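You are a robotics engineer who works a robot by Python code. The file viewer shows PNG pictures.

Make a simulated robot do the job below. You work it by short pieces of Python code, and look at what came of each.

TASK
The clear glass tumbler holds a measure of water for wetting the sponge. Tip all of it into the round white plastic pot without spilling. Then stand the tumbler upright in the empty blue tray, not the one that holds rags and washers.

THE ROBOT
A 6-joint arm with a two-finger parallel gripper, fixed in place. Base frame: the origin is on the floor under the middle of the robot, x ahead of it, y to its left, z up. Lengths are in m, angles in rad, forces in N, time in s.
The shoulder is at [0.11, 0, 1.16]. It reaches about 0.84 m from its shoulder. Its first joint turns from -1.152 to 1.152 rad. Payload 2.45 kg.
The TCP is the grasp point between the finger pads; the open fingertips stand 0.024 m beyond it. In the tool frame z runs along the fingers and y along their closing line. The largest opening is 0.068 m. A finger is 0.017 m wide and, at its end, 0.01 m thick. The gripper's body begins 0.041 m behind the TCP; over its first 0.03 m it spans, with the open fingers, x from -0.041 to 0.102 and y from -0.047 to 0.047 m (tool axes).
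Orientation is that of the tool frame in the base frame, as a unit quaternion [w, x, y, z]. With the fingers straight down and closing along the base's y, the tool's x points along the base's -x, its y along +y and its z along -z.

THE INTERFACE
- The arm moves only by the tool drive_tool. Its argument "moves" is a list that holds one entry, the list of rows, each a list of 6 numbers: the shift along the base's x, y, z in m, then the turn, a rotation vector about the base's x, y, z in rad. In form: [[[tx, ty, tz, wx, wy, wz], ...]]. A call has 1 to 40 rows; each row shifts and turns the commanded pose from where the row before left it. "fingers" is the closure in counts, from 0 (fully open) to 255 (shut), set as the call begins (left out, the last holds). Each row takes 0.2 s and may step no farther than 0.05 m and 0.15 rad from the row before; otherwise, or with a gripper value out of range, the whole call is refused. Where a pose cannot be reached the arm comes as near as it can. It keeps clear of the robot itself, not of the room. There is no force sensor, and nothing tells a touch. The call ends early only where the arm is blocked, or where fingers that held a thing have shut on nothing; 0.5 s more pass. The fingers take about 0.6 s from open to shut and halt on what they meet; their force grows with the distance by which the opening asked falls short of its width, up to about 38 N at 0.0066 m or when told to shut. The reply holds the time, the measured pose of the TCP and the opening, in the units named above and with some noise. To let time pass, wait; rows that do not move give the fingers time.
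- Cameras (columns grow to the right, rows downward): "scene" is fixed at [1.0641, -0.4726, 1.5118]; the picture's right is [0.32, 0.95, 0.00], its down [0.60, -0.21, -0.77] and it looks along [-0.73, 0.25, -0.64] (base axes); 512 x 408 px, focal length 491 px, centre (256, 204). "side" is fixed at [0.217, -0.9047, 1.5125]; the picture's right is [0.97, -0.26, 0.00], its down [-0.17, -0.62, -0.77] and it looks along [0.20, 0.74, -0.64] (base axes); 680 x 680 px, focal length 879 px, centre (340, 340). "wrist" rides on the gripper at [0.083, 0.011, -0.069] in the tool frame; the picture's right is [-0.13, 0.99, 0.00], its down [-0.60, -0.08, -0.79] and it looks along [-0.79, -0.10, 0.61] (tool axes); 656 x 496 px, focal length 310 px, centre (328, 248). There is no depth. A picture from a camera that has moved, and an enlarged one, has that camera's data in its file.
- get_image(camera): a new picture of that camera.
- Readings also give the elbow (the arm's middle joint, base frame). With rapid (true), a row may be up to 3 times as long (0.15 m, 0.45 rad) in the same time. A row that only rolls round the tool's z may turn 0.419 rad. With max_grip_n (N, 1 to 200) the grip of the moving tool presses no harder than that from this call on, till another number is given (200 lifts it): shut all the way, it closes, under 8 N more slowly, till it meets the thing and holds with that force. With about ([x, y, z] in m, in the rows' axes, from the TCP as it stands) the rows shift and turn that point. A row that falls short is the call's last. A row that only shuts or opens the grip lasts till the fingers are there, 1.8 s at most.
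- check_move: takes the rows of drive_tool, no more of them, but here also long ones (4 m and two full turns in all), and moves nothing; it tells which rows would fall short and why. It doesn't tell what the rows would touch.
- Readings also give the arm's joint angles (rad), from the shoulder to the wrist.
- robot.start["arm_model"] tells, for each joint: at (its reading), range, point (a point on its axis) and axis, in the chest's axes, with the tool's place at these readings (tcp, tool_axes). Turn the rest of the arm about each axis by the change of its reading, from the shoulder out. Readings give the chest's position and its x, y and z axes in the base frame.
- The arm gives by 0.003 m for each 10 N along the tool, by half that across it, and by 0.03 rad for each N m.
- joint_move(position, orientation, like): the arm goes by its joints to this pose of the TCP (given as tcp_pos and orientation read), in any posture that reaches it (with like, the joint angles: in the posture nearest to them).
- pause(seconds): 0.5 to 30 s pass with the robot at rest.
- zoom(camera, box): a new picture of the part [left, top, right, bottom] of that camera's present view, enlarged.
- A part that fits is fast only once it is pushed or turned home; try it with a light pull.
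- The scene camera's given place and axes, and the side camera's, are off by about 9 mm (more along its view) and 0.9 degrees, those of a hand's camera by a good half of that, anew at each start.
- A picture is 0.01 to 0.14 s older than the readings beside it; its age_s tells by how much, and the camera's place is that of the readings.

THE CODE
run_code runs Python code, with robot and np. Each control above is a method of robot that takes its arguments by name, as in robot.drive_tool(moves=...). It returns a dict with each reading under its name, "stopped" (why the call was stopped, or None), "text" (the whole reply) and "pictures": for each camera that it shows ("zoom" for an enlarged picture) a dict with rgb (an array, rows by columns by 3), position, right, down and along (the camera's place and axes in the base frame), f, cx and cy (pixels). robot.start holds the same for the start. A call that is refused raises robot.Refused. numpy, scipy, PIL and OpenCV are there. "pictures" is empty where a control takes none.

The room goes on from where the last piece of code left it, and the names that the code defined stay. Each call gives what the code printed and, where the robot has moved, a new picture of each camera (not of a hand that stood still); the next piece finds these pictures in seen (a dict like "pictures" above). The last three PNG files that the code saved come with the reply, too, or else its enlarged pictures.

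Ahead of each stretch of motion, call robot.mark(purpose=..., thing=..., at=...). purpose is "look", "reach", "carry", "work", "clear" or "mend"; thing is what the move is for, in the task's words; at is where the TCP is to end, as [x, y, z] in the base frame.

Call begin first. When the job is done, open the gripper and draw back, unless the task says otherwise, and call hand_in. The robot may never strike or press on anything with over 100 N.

Request:
begin()

```text
The code runs in /workdir/runs/start0.
t: 0.0
tcp_pos: [0.4429, -0.0146, 1.1319]
orientation: [0.0, -0.001, 1.0, 0.0]
width: 0.0679
joint angles: [0.044, 0.012, 0.0, 2.15, 0.0, 0.979, -0.044]
elbow: [0.1435, -0.0018, 1.4783]
chest position: [0.1096, -0.0, 1.1606]
chest axes: [[1.0, 0.0, 0.0], [0.0, 1.0, 0.0], [0.0, 0.0, 1.0]]
at 0 s; pictures: scene, wrist, side
```

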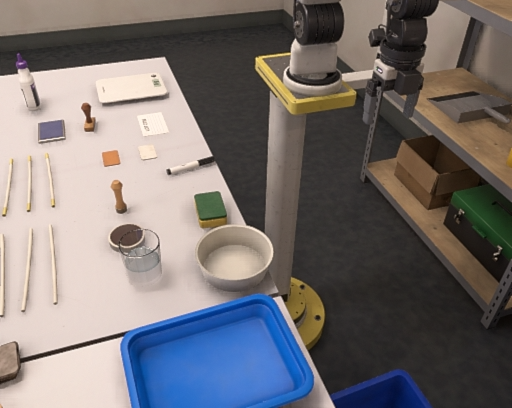

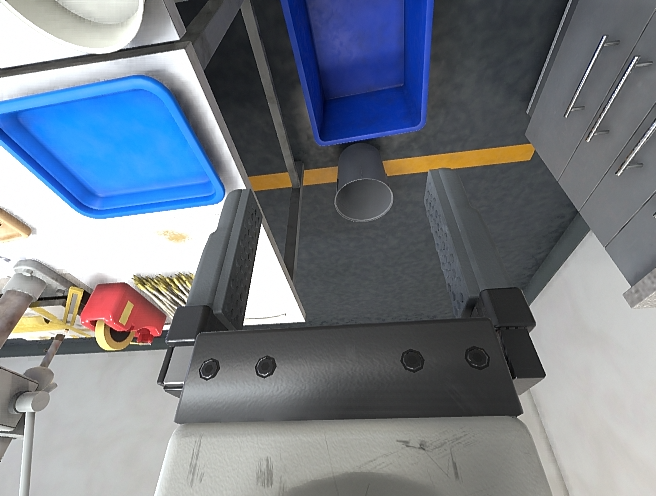

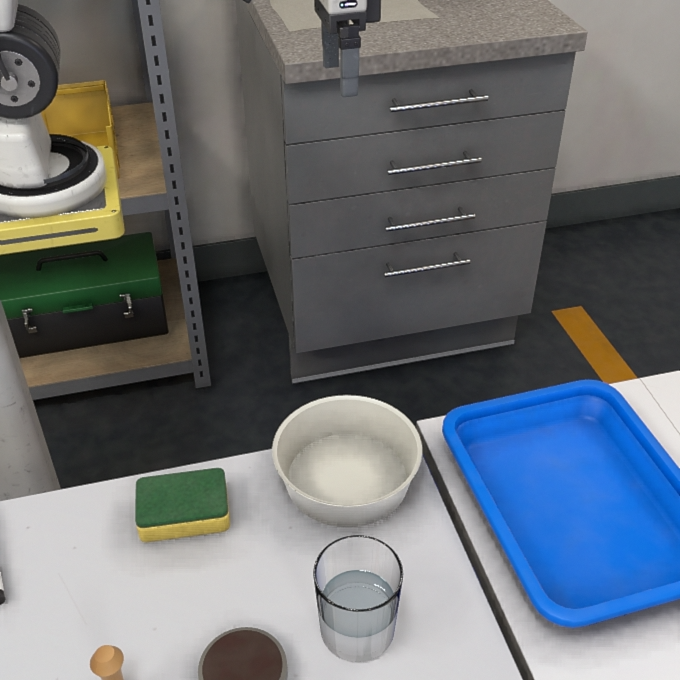

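```python
import json
s=robot.start
print({k:v for k,v in s.items() if k not in('pictures','text')})
for c,p in s['pictures'].items():
    print(c,{k:v for k,v in p.items() if k!='rgb'})
from PIL import Image
z1=robot.zoom(camera='side',box=[280,510,440,670])
z2=robot.zoom(camera='scene',box=[95,210,185,300])
z3=robot.zoom(camera='side',box=[255,370,445,560])
for n,z in (('z1',z1),('z2',z2),('z3',z3)):
    p=z['pictures']['zoom'];print(p['rgb'].shape,{k:v for k,v in p.items() if k!='rgb'})
    Image.fromarray(p['rgb']).save(n+'.png')
```

```text
{'stopped': None, 't': 0.0, 'tcp_pos': [0.4429, -0.0146, 1.1319], 'orientation': [0.0, -0.001, 1.0, 0.0], 'width': 0.0679, 'joint angles': [0.044, 0.012, 0.0, 2.15, 0.0, 0.979, -0.044], 'elbow': [0.1435, -0.0018, 1.4783], 'chest position': [0.1096, -0.0, 1.1606], 'chest axes': [[1.0, 0.0, 0.0], [0.0, 1.0, 0.0], [0.0, 0.0, 1.0]], 'arm_model': {'at': [0.04381, 0.01239, 0.0, 2.15007, -0.00017, 0.97913, -0.04381], 'range': [[-1.11701, 1.11701], [-0.31416, 2.70526], [0.0, 0.0], [0.03491, 2.56563], [-2.86234, 2.86234], [-2.00713, 2.00713], [-3.00197, 3.00197]], 'point': [[0.0, 0.0, -0.118], [0.0, 0.0, 0.0], [0.0012, -0.0001, 0.095], [0.0325, -0.0014, 0.3164], [0.1396, -0.0061, 0.279], [0.3331, -0.0146, 0.1488], [0.3331, -0.0146, 0.0828]], 'axis': [[0.0, 0.0, -1.0], [0.0438, 0.999, 0.0], [0.0, 0.0, 0.0], [0.0438, 0.999, 0.0], [0.8292, -0.0364, -0.5577], [0.0438, 0.999, -0.0001], [0.0, -0.0001, -1.0]], 'slides': [False, False, False, False, False, False, False], 'tcp': [0.3331, -0.0146, -0.0282], 'tool_axes': [[-1.0, -0.0001, 0.0], [-0.0001, 1.0, -0.0001], [0.0, -0.0001, -1.0]]}}
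scene {'position': array([ 1.0641, -0.4726,  1.5118]), 'right': array([0.322 , 0.9468, 0.    ]), 'down': array([ 0.6039, -0.2054, -0.7701]), 'along': array([-0.7291,  0.248 , -0.6379]), 'f': 491.1, 'cx': 256.0, 'cy': 204.0, 'age_s': 0.024}
wrist {'position': array([ 0.3599, -0.004 ,  1.2018]), 'right': array([ 1.283e-01,  9.917e-01, -3.000e-04]), 'down': array([ 0.6037, -0.0779,  0.7934]), 'along': array([ 0.7869, -0.102 , -0.6087]), 'f': 309.9, 'cx': 328.0, 'cy': 248.0, 'age_s': 0.022}
side {'position': array([ 0.217 , -0.9047,  1.5125]), 'right': array([ 0.9663, -0.2574,  0.    ]), 'down': array([-0.1652, -0.6201, -0.767 ]), 'along': array([ 0.1974,  0.7411, -0.6417]), 'f': 879.0, 'cx': 340.0, 'cy': 340.0, 'age_s': 0.039}
(680, 680, 3) {'position': array([ 0.217 , -0.9047,  1.5125]), 'right': array([ 0.9663, -0.2574,  0.    ]), 'down': array([-0.1652, -0.6201, -0.767 ]), 'along': array([ 0.1974,  0.7411, -0.6417]), 'f': 3735.8, 'cx': 255.0, 'cy': -722.5, 'age_s': 0.039}
(408, 512, 3) {'position': array([ 1.0641, -0.4726,  1.5118]), 'right': array([0.322 , 0.9468, 0.    ]), 'down': array([ 0.6039, -0.2054, -0.7701]), 'along': array([-0.7291,  0.248 , -0.6379]), 'f': 2226.3, 'cx': 781.9, 'cy': -27.2, 'age_s': 0.024}
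(680, 680, 3) {'position': array([ 0.217 , -0.9047,  1.5125]), 'right': array([ 0.9663, -0.2574,  0.    ]), 'down': array([-0.1652, -0.6201, -0.767 ]), 'along': array([ 0.1974,  0.7411, -0.6417]), 'f': 3146.0, 'cx': 304.2, 'cy': -107.4, 'age_s': 0.039}
at 0 s; pictures: z1.png, z2.png, z3.png
```

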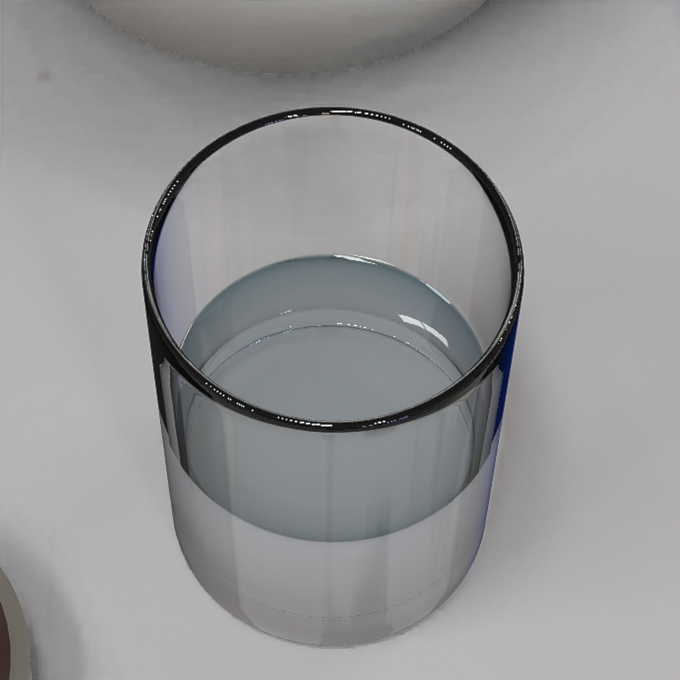

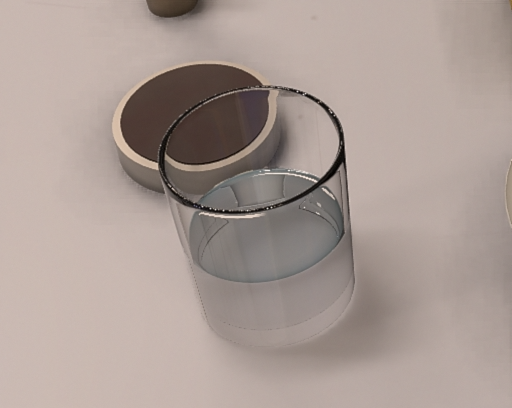

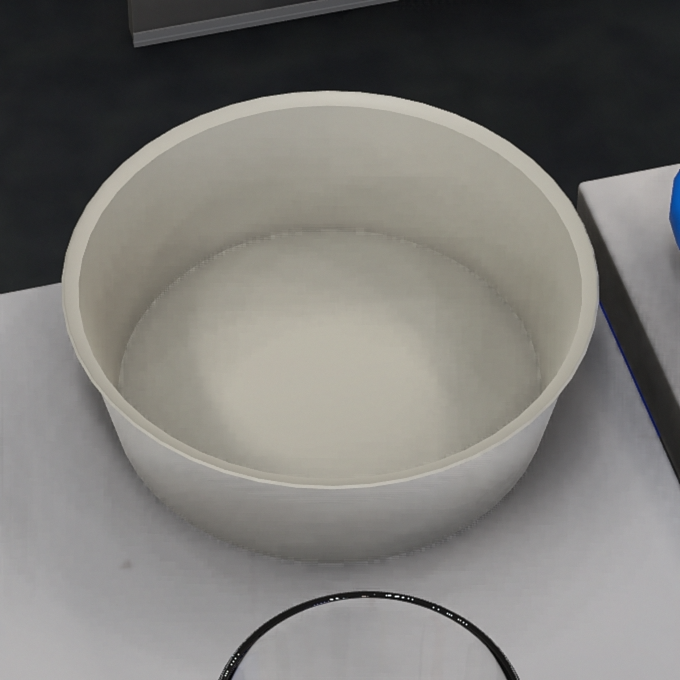

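```python
from scipy.optimize import least_squares
from scipy.spatial.transform import Rotation as Rot
import cv2
P0=s['pictures']
Z1=z1['pictures']['zoom'];Z2=z2['pictures']['zoom'];Z3=z3['pictures']['zoom']
def ray(p,u,v):
    d=p['along']+p['right']*(u-p['cx'])/p['f']+p['down']*(v-p['cy'])/p['f']
    return p['position'],d/np.linalg.norm(d)
def proj(p,X):
    d=np.asarray(X)-p['position'];z=d@p['along']
    return np.stack([p['cx']+p['f']*(d@p['right'])/z,p['cy']+p['f']*(d@p['down'])/z],-1)
def tri(*obs):
    A=np.zeros((3,3));b=np.zeros(3);rs=[ray(*o) for o in obs]
    for o,d in rs:
        M=np.eye(3)-np.outer(d,d);A+=M;b+=M@o
    X=np.linalg.solve(A,b)
    return X.round(4),[round(float(np.linalg.norm(np.cross(X-o,d))),4) for o,d in rs]
def onz(p,u,v,z):
    o,d=ray(p,u,v);return o+d*(z-o[2])/d[2]
print('rim',tri((Z1,332.5,268),(Z2,252,149)))
print('pot rim',tri((Z3,331,288),(P0['scene'],234,252)))
def zoom(c,box,name):
    p=robot.zoom(camera=c,box=box)['pictures']['zoom'];Image.fromarray(p['rgb']).save(name+'.png');return p
Z4=zoom('scene',[180,205,290,300],'z4')
Z5=zoom('scene',[105,270,335,408],'z5')
Z6=zoom('side',[410,360,680,640],'z6')
```

```text
rim (array([ 0.3524, -0.4646,  0.8576]), [0.0025, 0.0025])
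pot rim (array([ 0.3925, -0.2875,  0.8167]), [0.0048, 0.0048])
at 0 s; pictures: z4.png, z5.png, z6.png
```

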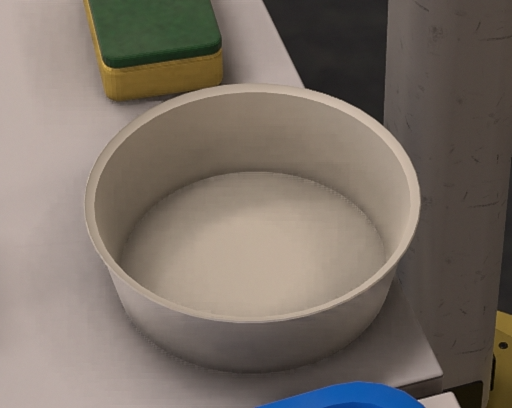

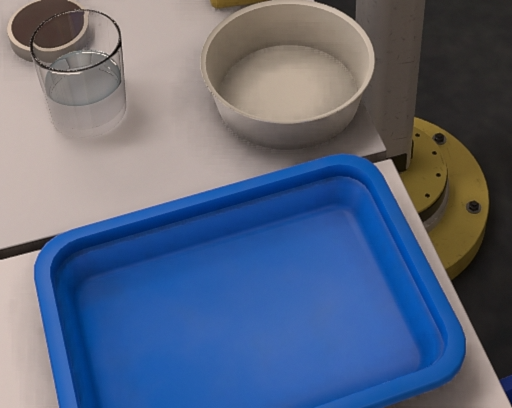

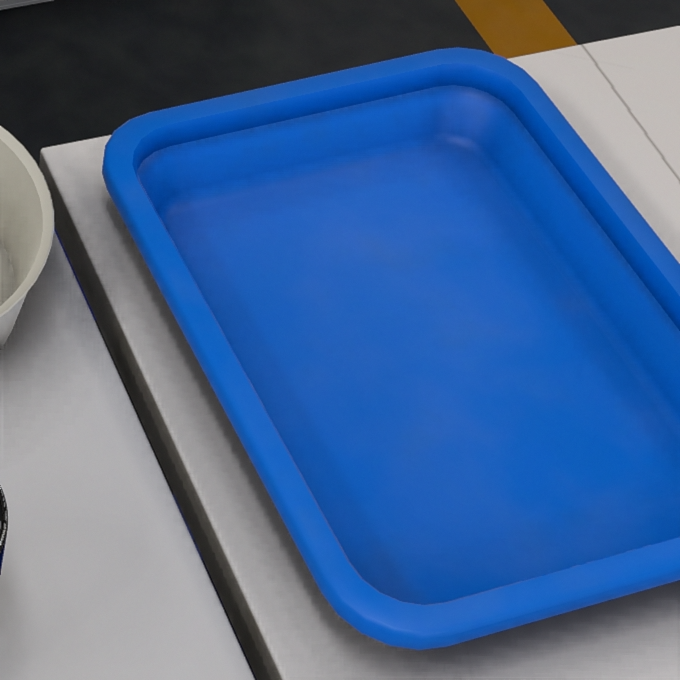

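```python
Z7=zoom('side',[290,0,410,120],'z7')
Z8=zoom('scene',[345,45,455,133],'z8')
Z9=zoom('wrist',[0,0,300,227],'z9')
```

```text
at 0 s; pictures: z7.png, z8.png, z9.png
```

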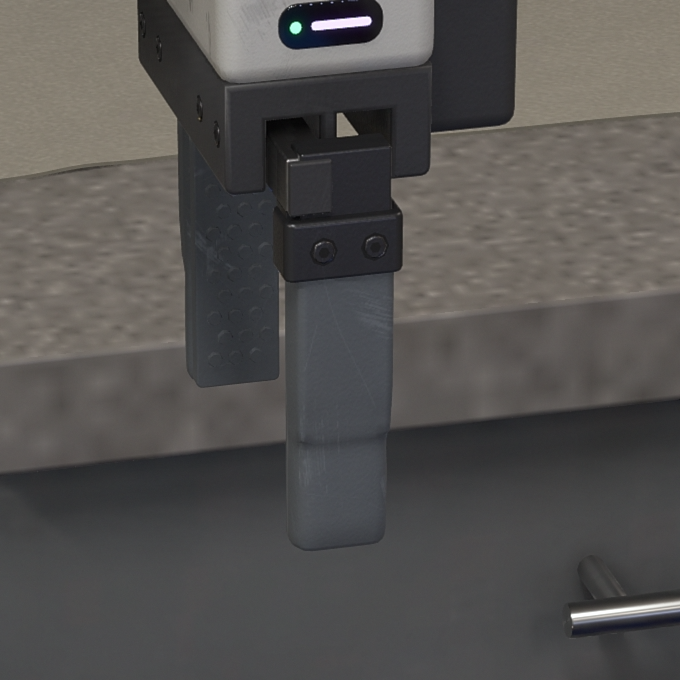

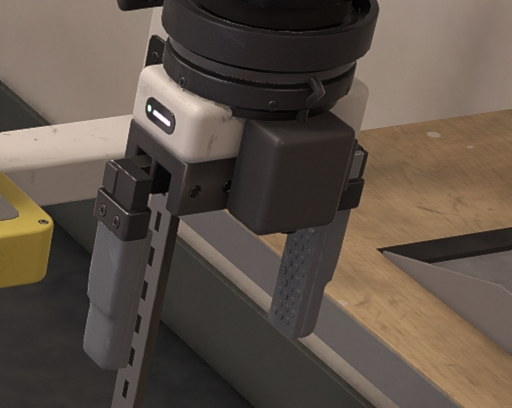

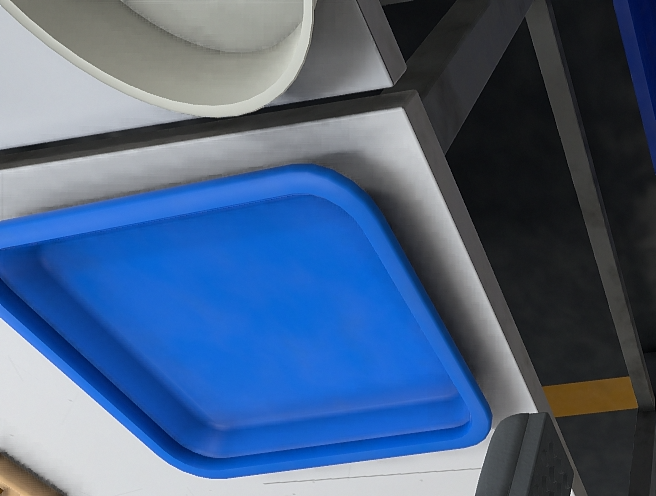

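```python
def adj(p,c):
    R=Rot.from_rotvec(c[3:]).as_matrix();q=dict(p)
    q['position']=p['position']+c[:3]
    for k in('right','down','along'):q[k]=R@p[k]
    return q
th=np.linspace(0,2*np.pi,721)
def circ(c,r):return np.stack([c[0]+r*np.cos(th),c[1]+r*np.sin(th),np.full_like(th,c[2])],-1)
def cdist(p,X,pts):
    U=proj(p,X);out=[]
    for q in np.asarray(pts,float):
        i=np.argmin(((U[:-1]-q)**2).sum(1));t=U[i+1]-U[i];t/=np.linalg.norm(t)
        e=q-U[i];out.append(t[0]*e[1]-t[1]*e[0])
    return np.array(out)
g1=[(141.5,265),(523.5,268),(335,106.5),(332,432.5),(200,153),(460,147),(200,392),(470,387)]
g2=[(158,162),(345,140),(265,85),(240,214),(200,102),(320,99),(310,193),(180,200)]
b1=[(330,648),(250,628),(410,629),(200,588),(460,584)]
b2=[(270,348),(225,336),(330,329),(350,303)]
w1=[(335,254),(332,542),(240,516),(430,512),(230,288),(440,289)]
w2=[(255,283),(275,168),(205,270),(320,263)]
p3=[(62,290),(599,285),(330,91),(332,489),(103,394),(559,396)]
p4=[(85,205),(420,195),(255,84),(250,323)]
p9=[(0,8),(100,80),(220,117),(300,72),(314,10)]
pb3=[(330,562),(200,530),(460,532)];pb4=[(255,372),(170,354),(340,345)]
T0=np.array([0.4429,-0.0146,1.1322])
def res(x):
    cs,cc,cw=x[0:6],x[6:12],x[12:18]
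    gx,gy,gz,gr,tz,br,wz,wr,px,py,pz,pr,pbr=x[18:31];c2=x[31:34];c1=np.r_[x[34:36],tz]
    r=[cs[:3]/.006,cs[3:]/.009,cc[:3]/.006,cc[3:]/.009,cw[:3]/.003,cw[3:]/.005]
    S=lambda p:adj(p,cs);C=lambda p:adj(p,cc);W=lambda p:adj(p,cw)
    r+=[cdist(S(Z1),circ((gx,gy,gz),gr),g1)/2,cdist(C(Z2),circ((gx,gy,gz),gr),g2)/2]
    r+=[cdist(S(Z1),circ((gx,gy,tz),br),b1)/3,cdist(C(Z2),circ((gx,gy,tz),br),b2)/3]
    r+=[cdist(S(Z1),circ((gx,gy,wz),wr),w1)/3,cdist(C(Z2),circ((gx,gy,wz),wr),w2)/3]
    pc=circ((px,py,pz),pr)
    r+=[cdist(S(Z3),pc,p3)/2,cdist(C(Z4),pc,p4)/2,cdist(W(Z9),pc,p9)/3]
    pc=circ((px,py,tz),pbr)
    r+=[cdist(S(Z3),pc,pb3)/3,cdist(C(Z4),pc,pb4)/3]
    r+=[(proj(W(Z9),c2)-(415,90))/2,(proj(S(Z6),c2)-(41,149))/2,(proj(C(Z4),c2)-(452,392))/2]
    r+=[(proj(W(Z9),c1)-(393,85))/2,(proj(C(Z4),c1)-(442,374))/2]
    r+=[(proj(S(Z7),T0+(0,-.043,-.024))-(339,548))/6,(proj(S(Z7),T0+(0,.034,-.024))-(238,384))/6]
    r+=[(proj(C(Z8),T0+(.0085,-.039,-.024))-(117,368))/5,(proj(C(Z8),T0+(.0085,.034,-.024))-(298,340))/5]
    r+=[(proj(W(P0['wrist']),T0+(-.0085,-.034,-.024))-(249,188))/4,(proj(W(P0['wrist']),T0+(-.0085,.034,-.024))-(428,170))/4]
    return np.concatenate(r)
x0=np.r_[np.zeros(18),.352,-.465,.857,.04,.76,.037,.81,.037,.392,-.288,.815,.08,.07,.48,-.24,.78,.47,-.24]
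o=least_squares(res,x0,x_scale=.01);X=o.x
sd=np.sqrt(np.diag(np.linalg.inv(o.jac.T@o.jac)))
np.set_printoptions(precision=4,suppress=True,linewidth=160)
print(o.cost,X[:18].reshape(3,6))
for n,a,b in zip('gx gy gz gr tz br wz wr px py pz pr pbr c2x c2y c2z c1x c1y'.split(),X[18:],sd[18:]):print(n,round(a,4),round(b,4))
print(o.fun.round(1))
S=lambda p:adj(p,X[0:6]);C=lambda p:adj(p,X[6:12]);W=lambda p:adj(p,X[12:18])
```

```text
31.7232634762437 [[ 0.005   0.0079 -0.0039 -0.0029  0.0111  0.0103]
 [ 0.0064  0.0018  0.0114  0.0186 -0.0016  0.0037]
 [-0.003  -0.0029 -0.0008 -0.0039  0.0023 -0.0095]]
gx 0.3447 0.0022
gy -0.4548 0.0023
gz 0.8527 0.0023
gr 0.0398 0.0003
tz 0.7645 0.0025
br 0.0355 0.0009
wz 0.8059 0.0025
wr 0.0352 0.0003
px 0.3826 0.0016
py -0.2734 0.0017
pz 0.8133 0.0021
pr 0.0802 0.0005
pbr 0.0677 0.0011
c2x 0.483 0.0016
c2y -0.2049 0.0017
c2z 0.7579 0.0024
c1x 0.4753 0.0017
c1y -0.2094 0.0018
[ 0.8  1.3 -0.7 -0.3  1.2  1.1  1.1  0.3  1.9  2.1 -0.2  0.4 -1.  -1.  -0.3 -0.8  0.5 -1.9 -0.8 -0.6  0.5 -0.7 -0.7  1.   1.5  0.4 -0.4 -0.4  0.2 -0.1  0.1
 -0.1 -0.1  0.3  0.2  0.3 -0.1  0.6 -1.1  0.3 -0.7  0.8 -0.2  0.3  0.2 -0.  -0.4 -0.9  0.6  0.   0.1  0.   0.4  0.6 -0.8 -0.1  0.  -0.2 -0.  -1.4 -0.2 -0.9
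  0.6  1.5  0.7  1.   0.6 -0.1 -0.1  0.4  0.3 -0.1  0.2 -1.  -2.   2.1 -2.4  0.9  2.   0.8  0.2 -0.2 -0.2  0.2 -0.  -0.   0.1 -0.1 -0.   0.1 -1.1 -0.2  0.6
  0.2  0.2  0.1]
at 0 s; pictures: none, as the robot has not moved
```

```python
print('tray corners',tri((S(Z6),118,128),(C(Z5),366,160),(W(Z9),340,173)), tri((S(Z6),500,57),(C(Z5),462,362),(W(Z9),488,432)), tri((S(Z6),375,635),(C(Z5),42,248)))
for z in (.785,.795):
    print(z,[onz(S(Z6),*q,z).round(3) for q in [(118,128),(500,57),(375,635)]],onz(W(Z9),200,476,z).round(3))
print('tin',tri((S(P0['side']),243,668),(C(Z2),196,116)))
print('stamp',tri((S(P0['side']),106,657),(C(P0['scene']),116,184)))
print('sponge',tri((S(P0['side']),181,497),(C(P0['scene']),210,205)))
am=s['arm_model'];ch=np.array(s['chest position'])
q0=np.array(am['at']);rng=np.array(am['range']);pt=np.array(am['point']);ax=np.array(am['axis'])
def fk(q,full=False):
    R=np.eye(3);t=np.zeros(3);pts=[]
    for i in range(7):
        pts.append(R@pt[i]+t+ch)
        if i==2:continue
        Ri=Rot.from_rotvec(ax[i]/np.linalg.norm(ax[i])*(q[i]-q0[i])).as_matrix()
        t=t+R@(pt[i]-Ri@pt[i]);R=R@Ri
    out=(R@np.array(am['tcp'])+t+ch,R@np.array(am['tool_axes']).T)
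    return out+(pts,) if full else out
idx=[0,1,3,4,5,6]
def ik(p,R,qs):
    def f(v):
        q=np.zeros(7);q[idx]=v;a,b=fk(q)
        return np.r_[a-p,.3*Rot.from_matrix(b@R.T).as_rotvec()]
    o=least_squares(f,np.array(qs)[idx]);q=np.zeros(7);q[idx]=o.x;return q
Rd=np.diag([-1.,1,-1])
Rz=lambda a:Rot.from_rotvec([0,0,a]).as_matrix()
G=np.array([.3447,-.4548,.8527]);POT=np.array([.3826,-.2734,.8133])
rad=np.radians
for az in(-90,-80,-70,-60,-45):
    u=np.array([np.cos(rad(az)),np.sin(rad(az)),0])
    print(az,ik(G+.038*u+[0,0,-.012],Rz(rad(az+90))@Rd,q0))
LIP=np.array([0,.078,-.012])
for daz in(45,60,75,90,105):
    d=np.array([np.cos(rad(daz)),np.sin(rad(daz)),0]);a=np.cross([0,0,1],d);q=q0.copy();q[0]=.9
    print('dir',daz)
    for t in(0,20,40,60,80,100,110):
        R=Rot.from_rotvec(a*rad(t)).as_matrix()@Rz(rad(daz-90))@Rd
        lip=POT-.02*d+[0,0,.025+max(0,.09*np.cos(rad(t)))]
        q=ik(lip-R@LIP,R,q);print('  ',t,q.round(2),fk(q,1)[2][5].round(3))
```

```text
tray corners (array([ 0.5065, -0.2428,  0.8016]), [0.0026, 0.0028, 0.0046]) (array([ 0.7043, -0.2407,  0.8008]), [0.0009, 0.0019, 0.0014]) (array([ 0.5128, -0.5131,  0.7977]), [0.0007, 0.0007])
0.785 [array([ 0.516, -0.225,  0.785]), array([ 0.715, -0.227,  0.785]), array([ 0.518, -0.507,  0.785])] [ 0.734 -0.53   0.785]
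0.795 [array([ 0.512, -0.235,  0.795]), array([ 0.708, -0.236,  0.795]), array([ 0.514, -0.512,  0.795])] [ 0.725 -0.517  0.795]
tin (array([ 0.2326, -0.4756,  0.7774]), [0.0001, 0.0001])
stamp (array([ 0.1243, -0.476 ,  0.8427]), [0.0011, 0.0011])
sponge (array([ 0.2016, -0.278 ,  0.7921]), [0.0003, 0.0003])
-90 [ 1.1257  1.1607  0.      1.2767 -0.      0.7043 -1.1257]
-80 [ 1.1144  1.1666  0.      1.2634 -0.      0.7116 -1.2889]
-70 [ 1.1025  1.1699  0.      1.256  -0.      0.7157 -1.4516]
-60 [ 1.0905  1.1706  0.      1.2545 -0.      0.7165 -1.6141]
-45 [ 1.0727  1.1664  0.      1.2638 -0.      0.7114 -1.8581]
dir 45
   0 [ 1.03  0.68  0.    2.    0.    0.46 -0.25] [ 0.313 -0.343  1.093]
   20 [ 0.88  0.63  0.    2.05 -0.72  0.54  0.54] [ 0.357 -0.299  1.105]
   40 [ 0.72  0.69  0.    2.04 -1.08  0.82  0.99] [ 0.401 -0.255  1.084]
   60 [ 0.57  0.85  0.    1.96 -1.19  1.14  1.21] [ 0.442 -0.214  1.033]
   80 [ 0.46  1.08  0.    1.81 -1.22  1.48  1.33] [ 0.474 -0.182  0.959]
   100 [ 0.4   1.31  0.    1.61 -1.23  1.82  1.36] [ 0.493 -0.163  0.886]
   110 [ 0.39  1.41  0.    1.52 -1.26  2.    1.35] [ 0.497 -0.159  0.855]
dir 60
   0 [ 1.01  0.72  0.    1.91  0.    0.51 -0.49] [ 0.334 -0.358  1.093]
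   20 [ 0.88  0.65  0.    2.02 -0.77  0.48  0.34] [ 0.364 -0.305  1.105]
   40 [ 0.72  0.68  0.    2.07 -1.29  0.72  0.95] [ 0.396 -0.251  1.084]
   60 [ 0.57  0.82  0.    2.04 -1.45  1.06  1.25] [ 0.425 -0.201  1.033]
   80 [ 0.45  1.05  0.    1.92 -1.47  1.41  1.4 ] [ 0.447 -0.162  0.959]
   100 [ 0.38  1.28  0.    1.75 -1.44  1.76  1.46] [ 0.461 -0.138  0.886]
   110 [ 0.36  1.38  0.    1.67 -1.44  1.93  1.47] [ 0.463 -0.133  0.855]
dir 75
   0 [ 0.98  0.76  0.    1.83  0.    0.55 -0.72] [ 0.357 -0.368  1.093]
   20 [ 0.86  0.66  0.    1.98 -0.79  0.41  0.12] [ 0.373 -0.309  1.105]
   40 [ 0.73  0.67  0.    2.09 -1.54  0.61  0.95] [ 0.389 -0.248  1.084]
   60 [ 0.58  0.8   0.    2.12 -1.75  0.99  1.31] [ 0.404 -0.192  1.033]
   80 [ 0.45  1.03  0.    2.04 -1.75  1.38  1.5 ] [ 0.416 -0.149  0.959]
   100 [ 0.37  1.26  0.    1.89 -1.68  1.75  1.58] [ 0.423 -0.123  0.886]
   110 [ 0.36  1.36  0.    1.81 -1.66  1.92  1.6 ] [ 0.424 -0.117  0.855]
dir 90
   0 [ 0.94  0.79  0.    1.76 -0.    0.59 -0.94] [ 0.383 -0.371  1.093]
   20 [ 0.85  0.68  0.    1.96 -0.76  0.33 -0.14] [ 0.383 -0.31   1.105]
   40 [ 0.74  0.66  0.    2.11 -1.83  0.51  0.99] [ 0.383 -0.247  1.084]
   60 [ 0.61  0.78  0.    2.18 -2.08  0.95  1.39] [ 0.383 -0.19   1.033]
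   80 [ 0.49  1.02  0.    2.14 -2.06  1.4   1.58] [ 0.383 -0.144  0.959]
   100 [ 0.41  1.26  0.    2.   -1.95  1.79  1.69] [ 0.383 -0.117  0.886]
   110 [ 0.39  1.36  0.    1.93 -1.91  1.97  1.72] [ 0.383 -0.112  0.855]
dir 105
   0 [ 0.89  0.82  0.    1.7  -0.    0.62 -1.15] [ 0.408 -0.368  1.093]
   20 [ 0.83  0.69  0.    1.93 -0.65  0.26 -0.48] [ 0.392 -0.309  1.105]
   40 [ 0.75  0.65  0.    2.13 -2.18  0.43  1.1 ] [ 0.376 -0.248  1.084]
   60 [ 0.65  0.77  0.    2.24 -2.43  0.94  1.47] [ 0.361 -0.192  1.033]
   80 [ 0.56  1.01  0.    2.22 -2.4   1.46  1.63] [ 0.349 -0.149  0.959]
   100 [ 0.49  1.27  0.    2.1  -2.28  1.89  1.74] [ 0.342 -0.123  0.886]
   110 [ 0.47  1.37  0.    2.02 -2.21  2.08  1.78] [ 0.341 -0.117  0.855]
at 0 s; pictures: none, as the robot has not moved
```

```python
def q2R(q):return Rot.from_quat([q[1],q[2],q[3],q[0]]).as_matrix()
cmd=[np.array(s['tcp_pos']),q2R(s['orientation'])]
def rows_for(poses):
    p,R=cmd;rows=[]
    for p2,R2 in poses:
        rows.append([float(v) for v in np.r_[p2-p,Rot.from_matrix(R2@R.T).as_rotvec()]]);p,R=p2,R2
    return rows
def go(poses,**kw):
    global last
    r=robot.drive_tool(moves=[rows_for(poses)],**kw);last=r
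    cmd[0],cmd[1]=poses[-1]
    print({k:r[k] for k in('stopped','t','tcp_pos','width','joint angles')})
    print(' err',np.array(r['tcp_pos'])-cmd[0],Rot.from_matrix(q2R(r['orientation'])@cmd[1].T).as_rotvec())
    return r
mj=lambda t:10*t**3-15*t**4+6*t**5
def bez(P,t):
    P=[np.array(p,float) for p in P]
    while len(P)>1:P=[a+(b-a)*t for a,b in zip(P,P[1:])]
    return P[0]
def slerp(A,B,t):return Rot.from_rotvec(Rot.from_matrix(B@A.T).as_rotvec()*t).as_matrix()@A
AZ=rad(-70);u=np.array([np.cos(AZ),np.sin(AZ),0]);Rg=Rz(AZ+np.pi/2)@Rd
pre=G+.0385*u+[0,0,.06]
N=15
poses=[(bez([cmd[0],pre+[0.01,0.05,.13],pre],mj(i/N)),slerp(cmd[1],Rg,mj(i/N))) for i in range(1,N+1)]
ck=robot.check_move(moves=[rows_for(poses+[(pre-[0,0,.075],Rg)])]);print(ck['text'])
```

```text
every row is in reach
at 0 s; pictures: scene, wrist, side
```

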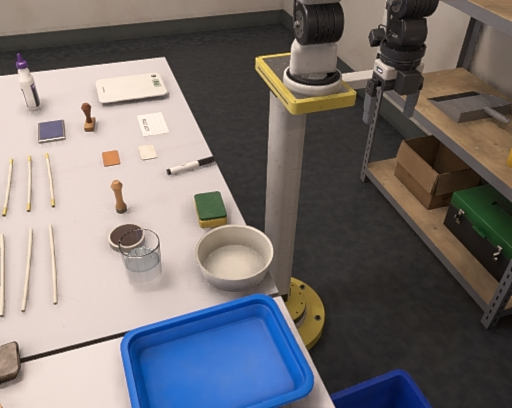

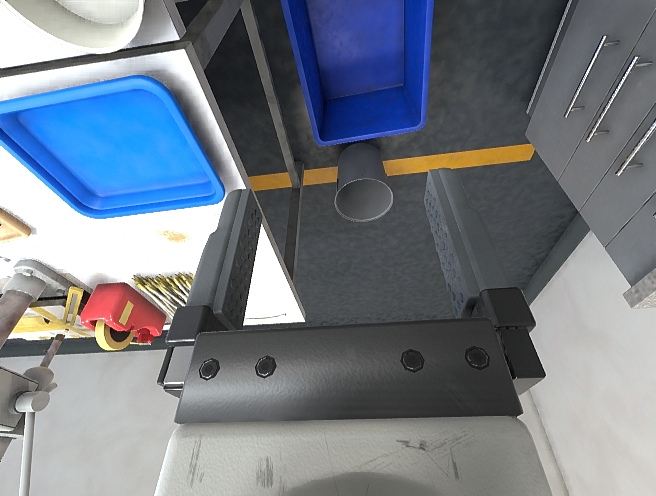

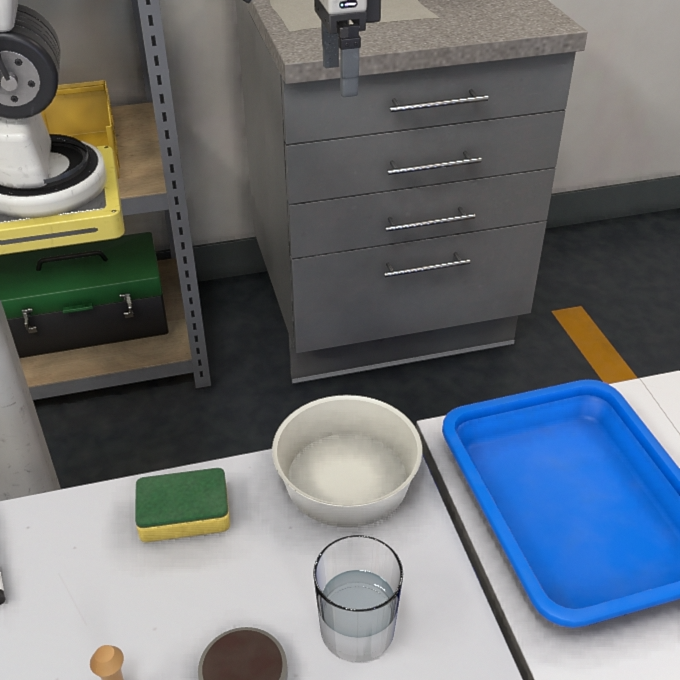

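```python
def trap(N,a=.25):
    t=(np.arange(N)+.5)/N
    v=np.sin(np.clip(np.minimum(t,1-t)/a,0,1)*np.pi/2)**1.5
    return np.cumsum(v)/v.sum()
def arc(P,ss):
    tt=np.linspace(0,1,300);Q=np.array([bez(P,t) for t in tt]);L=np.r_[0,np.cumsum(np.linalg.norm(np.diff(Q,axis=0),axis=1))]
    return [bez(P,np.interp(x*L[-1],L,tt)) for x in ss]
ss=trap(16)
poses=[(p,slerp(cmd[1],Rg,x)) for p,x in zip(arc([cmd[0],pre+[0.01,0.05,.13],pre],ss),ss)]
print(np.linalg.norm(np.array(rows_for(poses))[:,:3],axis=1).max())
robot.mark(purpose='reach',thing='clear glass tumbler',at=(pre-[0,0,.074]).tolist())
r=go(poses,fingers=130)
```

```text
0.04382119268727453
{'stopped': None, 't': 3.7, 'tcp_pos': [0.3574, -0.4902, 0.9108], 'width': 0.0328, 'joint angles': [1.103, 1.005, 0.0, 1.33, 0.003, 0.808, -1.452]}
 err [-0.0005  0.0008 -0.0019] [ 0.0023 -0.0016 -0.0033]
at 4 s; pictures: scene, wrist, side
```

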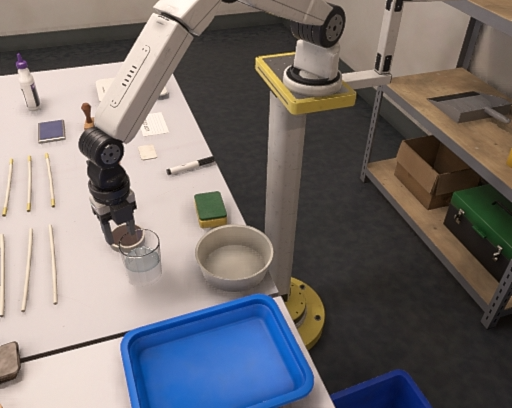

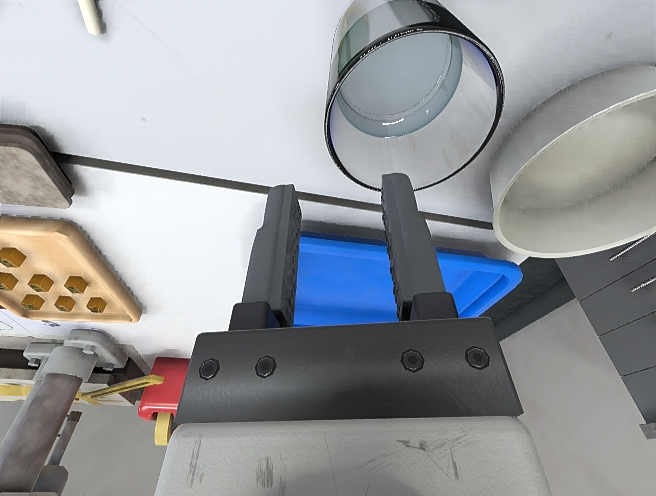

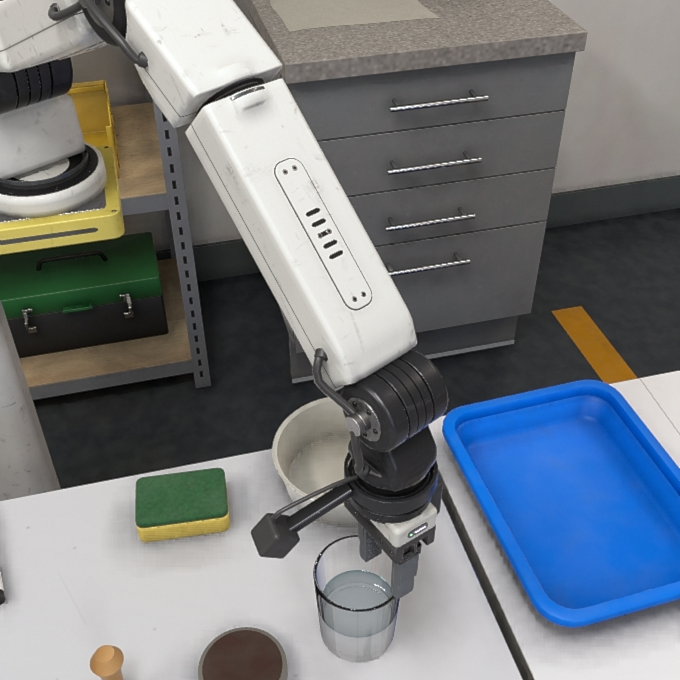

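```python
P1=dict(seen);r1=r
ZA=zoom('wrist',[270,0,560,219],'za')
ZB=zoom('side',[320,510,440,630],'zb')
ZC=zoom('scene',[80,195,180,275],'zc')
for nm,p,A in(('za',ZA,W),('zb',ZB,S),('zc',ZC,C)):
    im=p['rgb'].copy()
    for q in proj(A(p),circ(G,.0398))[::15]:cv2.circle(im,(int(round(q[0])),int(round(q[1]))),1,(255,0,0),-1)
    T=np.array(r1['tcp_pos']);R=q2R(r1['orientation']);w=r1['width']/2
    for a in(-.0085,.0085):
        for b in(-w-.01,-w,w,w+.01):
            q=proj(A(p),T+R@[a,b,.024]);cv2.circle(im,(int(round(q[0])),int(round(q[1]))),2,(0,255,0),-1)
    Image.fromarray(im).save(nm+'.png')
print(robot.get_image(camera='wrist')['text'])
```

```text
taken
at 4 s; pictures: za.png, zb.png, zc.png
```

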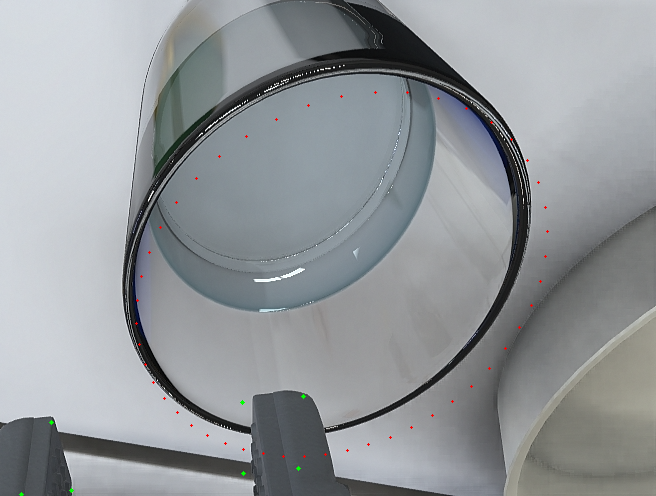

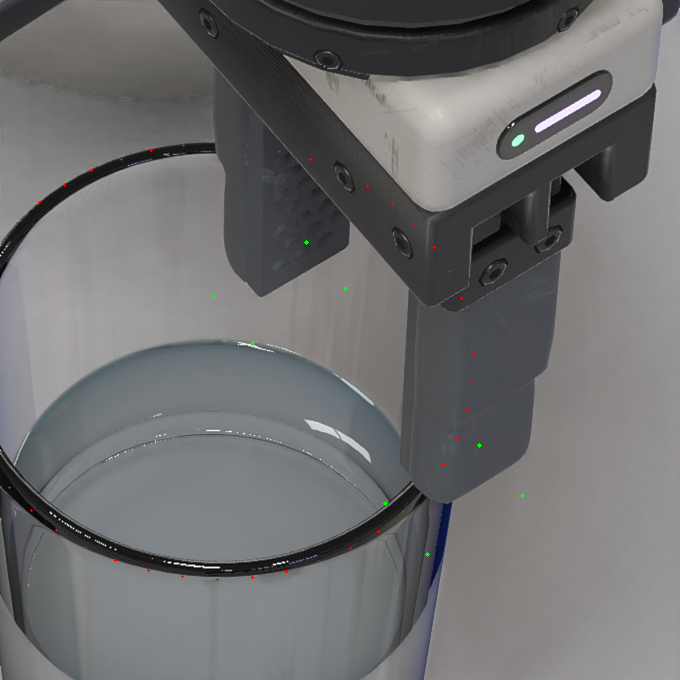

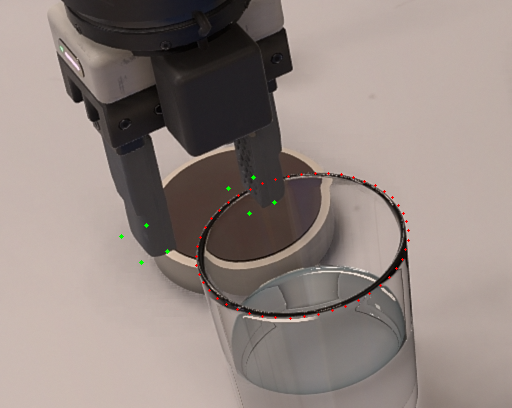

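```python
T1=np.array(r1['tcp_pos']);R1=q2R(r1['orientation']);hw=r1['width']/2
gA=[(122,290),(532,205),(360,60),(200,123),(155,175),(480,97),(500,312),(430,385),(350,428),(200,423),(150,375)]
pA=[(494,225),(560,258),(656,241),(656,90),(560,136),(520,173)]
def res2(x):
    r=[res(x[:36])];ft=x[36];fl=x[37]
    S=lambda p:adj(p,x[0:6]);C=lambda p:adj(p,x[6:12])
    def W1(p):
        D=R1@q2R(s['orientation']).T
        return adj(p,np.r_[D@x[12:15],D@x[15:18]])
    F=lambda a,b:T1+R1@[a,b,fl]
    r+=[[(ft-.009)/.001,(fl-.024)/.0005]]
    for (a,b),q in[((.0085,hw),(262,297)),((-.0085,hw),(350,246)),((.0085,-hw-ft),(441,504)),((-.0085,-hw-ft),(528,450)),((.0085,-hw),(401,462))]:
        r.append((proj(S(ZB),F(a,b))-q)/4)
    for (a,b),q in[((-.0085,hw),(264,208)),((-.0085,hw+ft),(285,199)),((-.0085,-hw-ft),(153,258)),((-.0085,-hw),(176,247))]:
        r.append((proj(C(ZC),F(a,b))-q)/3)
    for (a,b),q in[((.0085,hw),(252,394)),((.0085,-hw),(53,417))]:
        r.append((proj(W1(ZA),F(a,b))-q)/5)
    r.append(cdist(W1(ZA),circ(x[18:21],x[21]),gA)/3)
    r.append(cdist(W1(P1['wrist']),circ(x[26:29],x[29]),pA)/2)
    return np.concatenate(r)
o=least_squares(res2,np.r_[X[:36],.009,.024],x_scale=.01,loss='soft_l1');X=o.x
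sd=np.sqrt(np.diag(np.linalg.inv(o.jac.T@o.jac)))
print(o.cost,X[:18].reshape(3,6))
for n,a,b in zip('gx gy gz gr tz br wz wr px py pz pr pbr c2x c2y c2z c1x c1y ft fl'.split(),X[18:],sd[18:]):print(n,round(a,4),round(b,4))
print(o.fun.round(1))
print('tray corners',tri((S(Z6),118,128),(C(Z5),366,160),(W(Z9),340,173)), tri((S(Z6),500,57),(C(Z5),462,362),(W(Z9),488,432)), tri((S(Z6),375,635),(C(Z5),42,248)))
```

```text
35.435055997444145 [[-0.0037 -0.001  -0.003  -0.0006  0.0068  0.0049]
 [ 0.0106  0.0007  0.0153  0.016  -0.0021  0.0059]
 [-0.0037 -0.0022  0.0007 -0.0047  0.0066 -0.0098]]
gx 0.3424 0.0005
gy -0.4592 0.0005
gz 0.8499 0.0008
gr 0.0401 0.0002
tz 0.7607 0.0019
br 0.0357 0.0009
wz 0.8027 0.0011
wr 0.0356 0.0003
px 0.3813 0.0008
py -0.2764 0.0009
pz 0.8107 0.0012
pr 0.0809 0.0003
pbr 0.0678 0.0012
c2x 0.4819 0.0021
c2y -0.2063 0.0027
c2z 0.7547 0.0028
c1x 0.4741 0.0014
c1y -0.2114 0.0013
ft 0.0098 0.0005
fl 0.0239 0.0005
[-0.6 -0.2 -0.5 -0.1  0.8  0.5  1.8  0.1  2.6  1.8 -0.2  0.7 -1.2 -0.7  0.2 -0.9  1.3 -2.  -0.1 -1.   0.6 -0.1 -0.4  0.8  2.4  0.5 -0.4 -0.1  0.4 -0.1  0.3
  0.   0.   0.2  0.1  0.2 -0.1  0.5 -1.1  0.3 -0.6  0.8 -0.1  0.2  0.2  0.  -0.5 -1.   0.6  0.   0.  -0.   0.5  0.2 -0.5  0.1  0.3 -0.2  0.2 -1.6 -0.1 -0.9
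  0.4  1.3  0.2  0.4  0.3 -0.  -0.2  0.4  0.4 -0.3  0.  -1.  -1.8  2.4 -4.3  0.6  2.6  0.2  0.2 -0.1 -0.1  0.1  0.  -0.5 -0.  -0.1  0.5  0.  -0.7 -0.2  0.6
  0.3 -0.5  0.2  0.8 -0.2  0.   1.3  0.9  0.6 -1.4  0.7  0.2 -0.4 -1.7 -0.9 -1.   0.4 -0.  -0.3  0.4  0.1  1.1 -0.1 -1.3  0.9  0.6  0.2 -0.7  0.1 -0.6  0.4
  0.3 -0.5 -0.2 -0.7  0.3  1.4 -0.6 -0.4 -0.1  3.6  0.2  0.4 -0.7]
tray corners (array([ 0.5062, -0.2453,  0.7986]), [0.0033, 0.0026, 0.0052]) (array([ 0.7061, -0.243 ,  0.7976]), [0.0017, 0.0024, 0.0015]) (array([ 0.5119, -0.518 ,  0.7939]), [0.001, 0.001])
at 4 s; pictures: none, as the robot has not moved
```

```python
G=X[18:21].copy();POT=X[26:29].copy()
Rg2=Rot.from_rotvec(np.cross([0,0,1],u)*rad(2)).as_matrix()@Rg
gp=G+.0379*u+[0,0,-.012]
print(gp,Rg2[:,2],ik(gp,Rg2,q0))
ss=trap(7,.4)
poses=[(p,slerp(cmd[1],Rg2,min(1,x*1.5))) for p,x in zip(arc([cmd[0],gp+[0,0,.05],gp],ss),ss)]
robot.mark(purpose='reach',thing='clear glass tumbler',at=gp.tolist())
r=go(poses)
ZA=zoom('wrist',[240,40,656,355],'za')
ZB=zoom('side',[300,520,460,680],'zb')
ZC=zoom('scene',[80,205,190,293],'zc')
```

```text
[ 0.3553 -0.4948  0.8379] [-0.0119  0.0328 -0.9994] [ 1.1111  1.2008  0.      1.1994  0.0055  0.7761 -1.4641]
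{'stopped': None, 't': 5.4, 'tcp_pos': [0.3572, -0.4938, 0.838], 'width': 0.0328, 'joint angles': [1.11, 1.197, 0.0, 1.204, 0.003, 0.773, -1.459]}
 err [0.0019 0.001  0.0001] [-0.0007  0.0019 -0.0033]
at 5 s; pictures: scene, wrist, side, za.png, zb.png, zc.png
```

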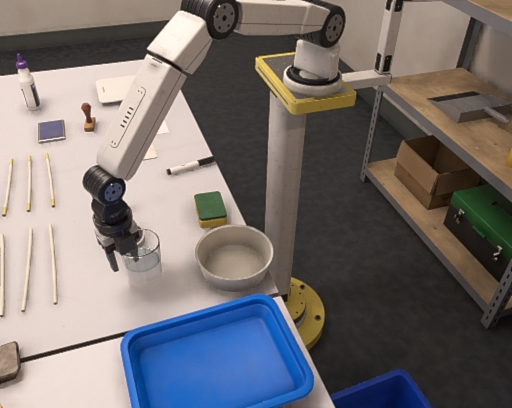

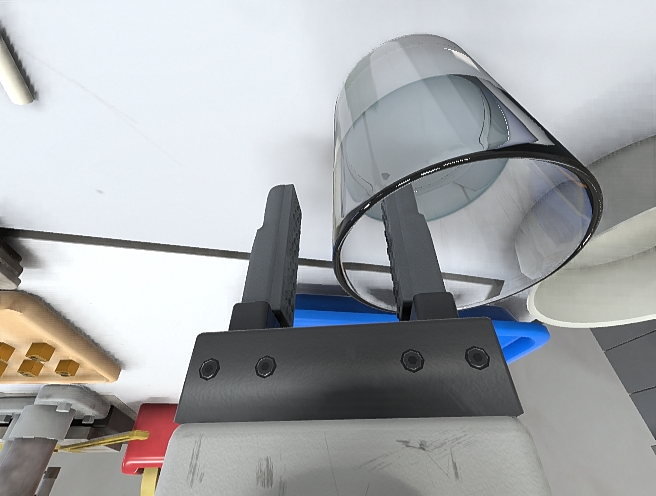

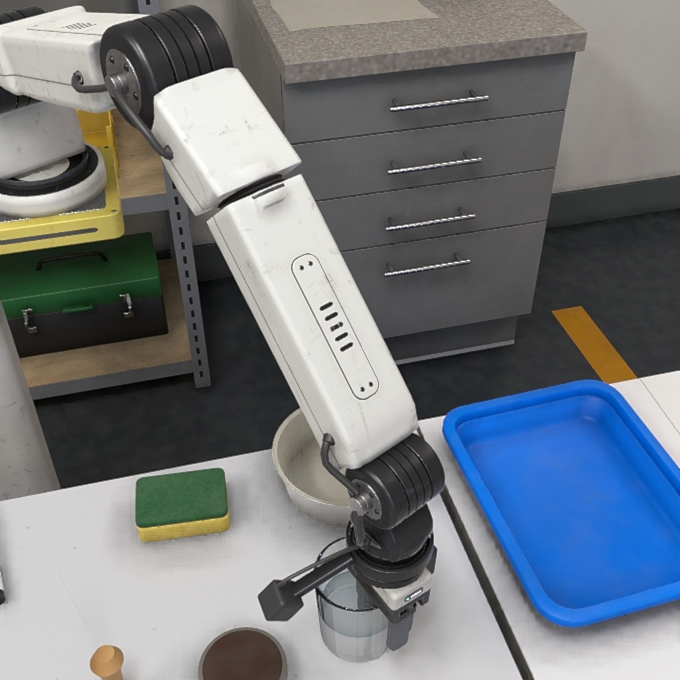

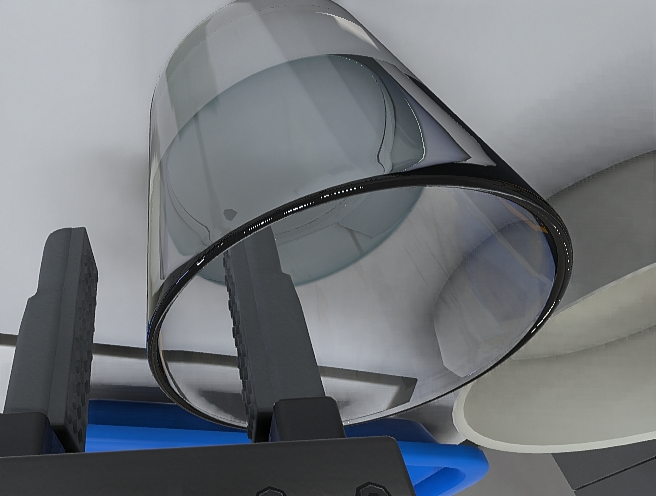

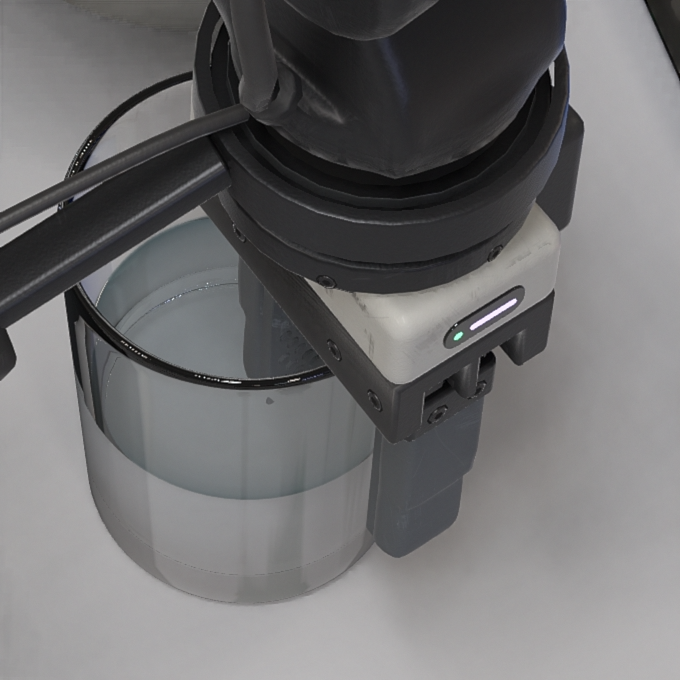

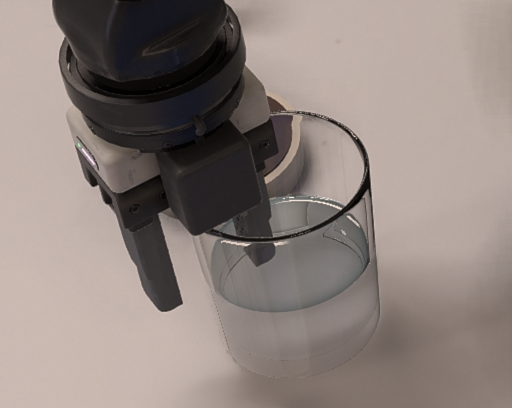

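```python
r2=r;ZA2=ZA
def Wn(p,r):
    D=q2R(r['orientation'])@q2R(s['orientation']).T
    return adj(p,np.r_[D@X[12:15],D@X[15:18]])
gB=[(146,345),(573,255),(430,166),(300,197),(200,251),(540,330),(450,394),(380,420),(200,420),(540,195)]
f=least_squares(lambda c:cdist(Wn(ZA2,r2),circ(c,.0401),gB),G);print(f.x,f.fun)
assert np.linalg.norm(f.x-G)<.004
r=go([(cmd[0],cmd[1])],fingers=255,max_grip_n=38)
r3=r
ZA=zoom('wrist',[240,40,656,355],'za')
ZC=zoom('scene',[80,205,190,293],'zc')
ZA3=ZA
```

```text
[ 0.3425 -0.4603  0.8505] [-3.4765 -3.2145  4.489  -1.0078  0.4327  0.1384  1.7818  2.5191  3.0477  0.0357]
{'stopped': None, 't': 6.0, 'tcp_pos': [0.3564, -0.4938, 0.8386], 'width': 0.0035, 'joint angles': [1.11, 1.199, 0.0, 1.199, 0.002, 0.785, -1.461]}
 err [0.0011 0.001  0.0007] [0.0048 0.0048 0.0007]
at 6 s; pictures: scene, wrist, side, za.png, zc.png
```

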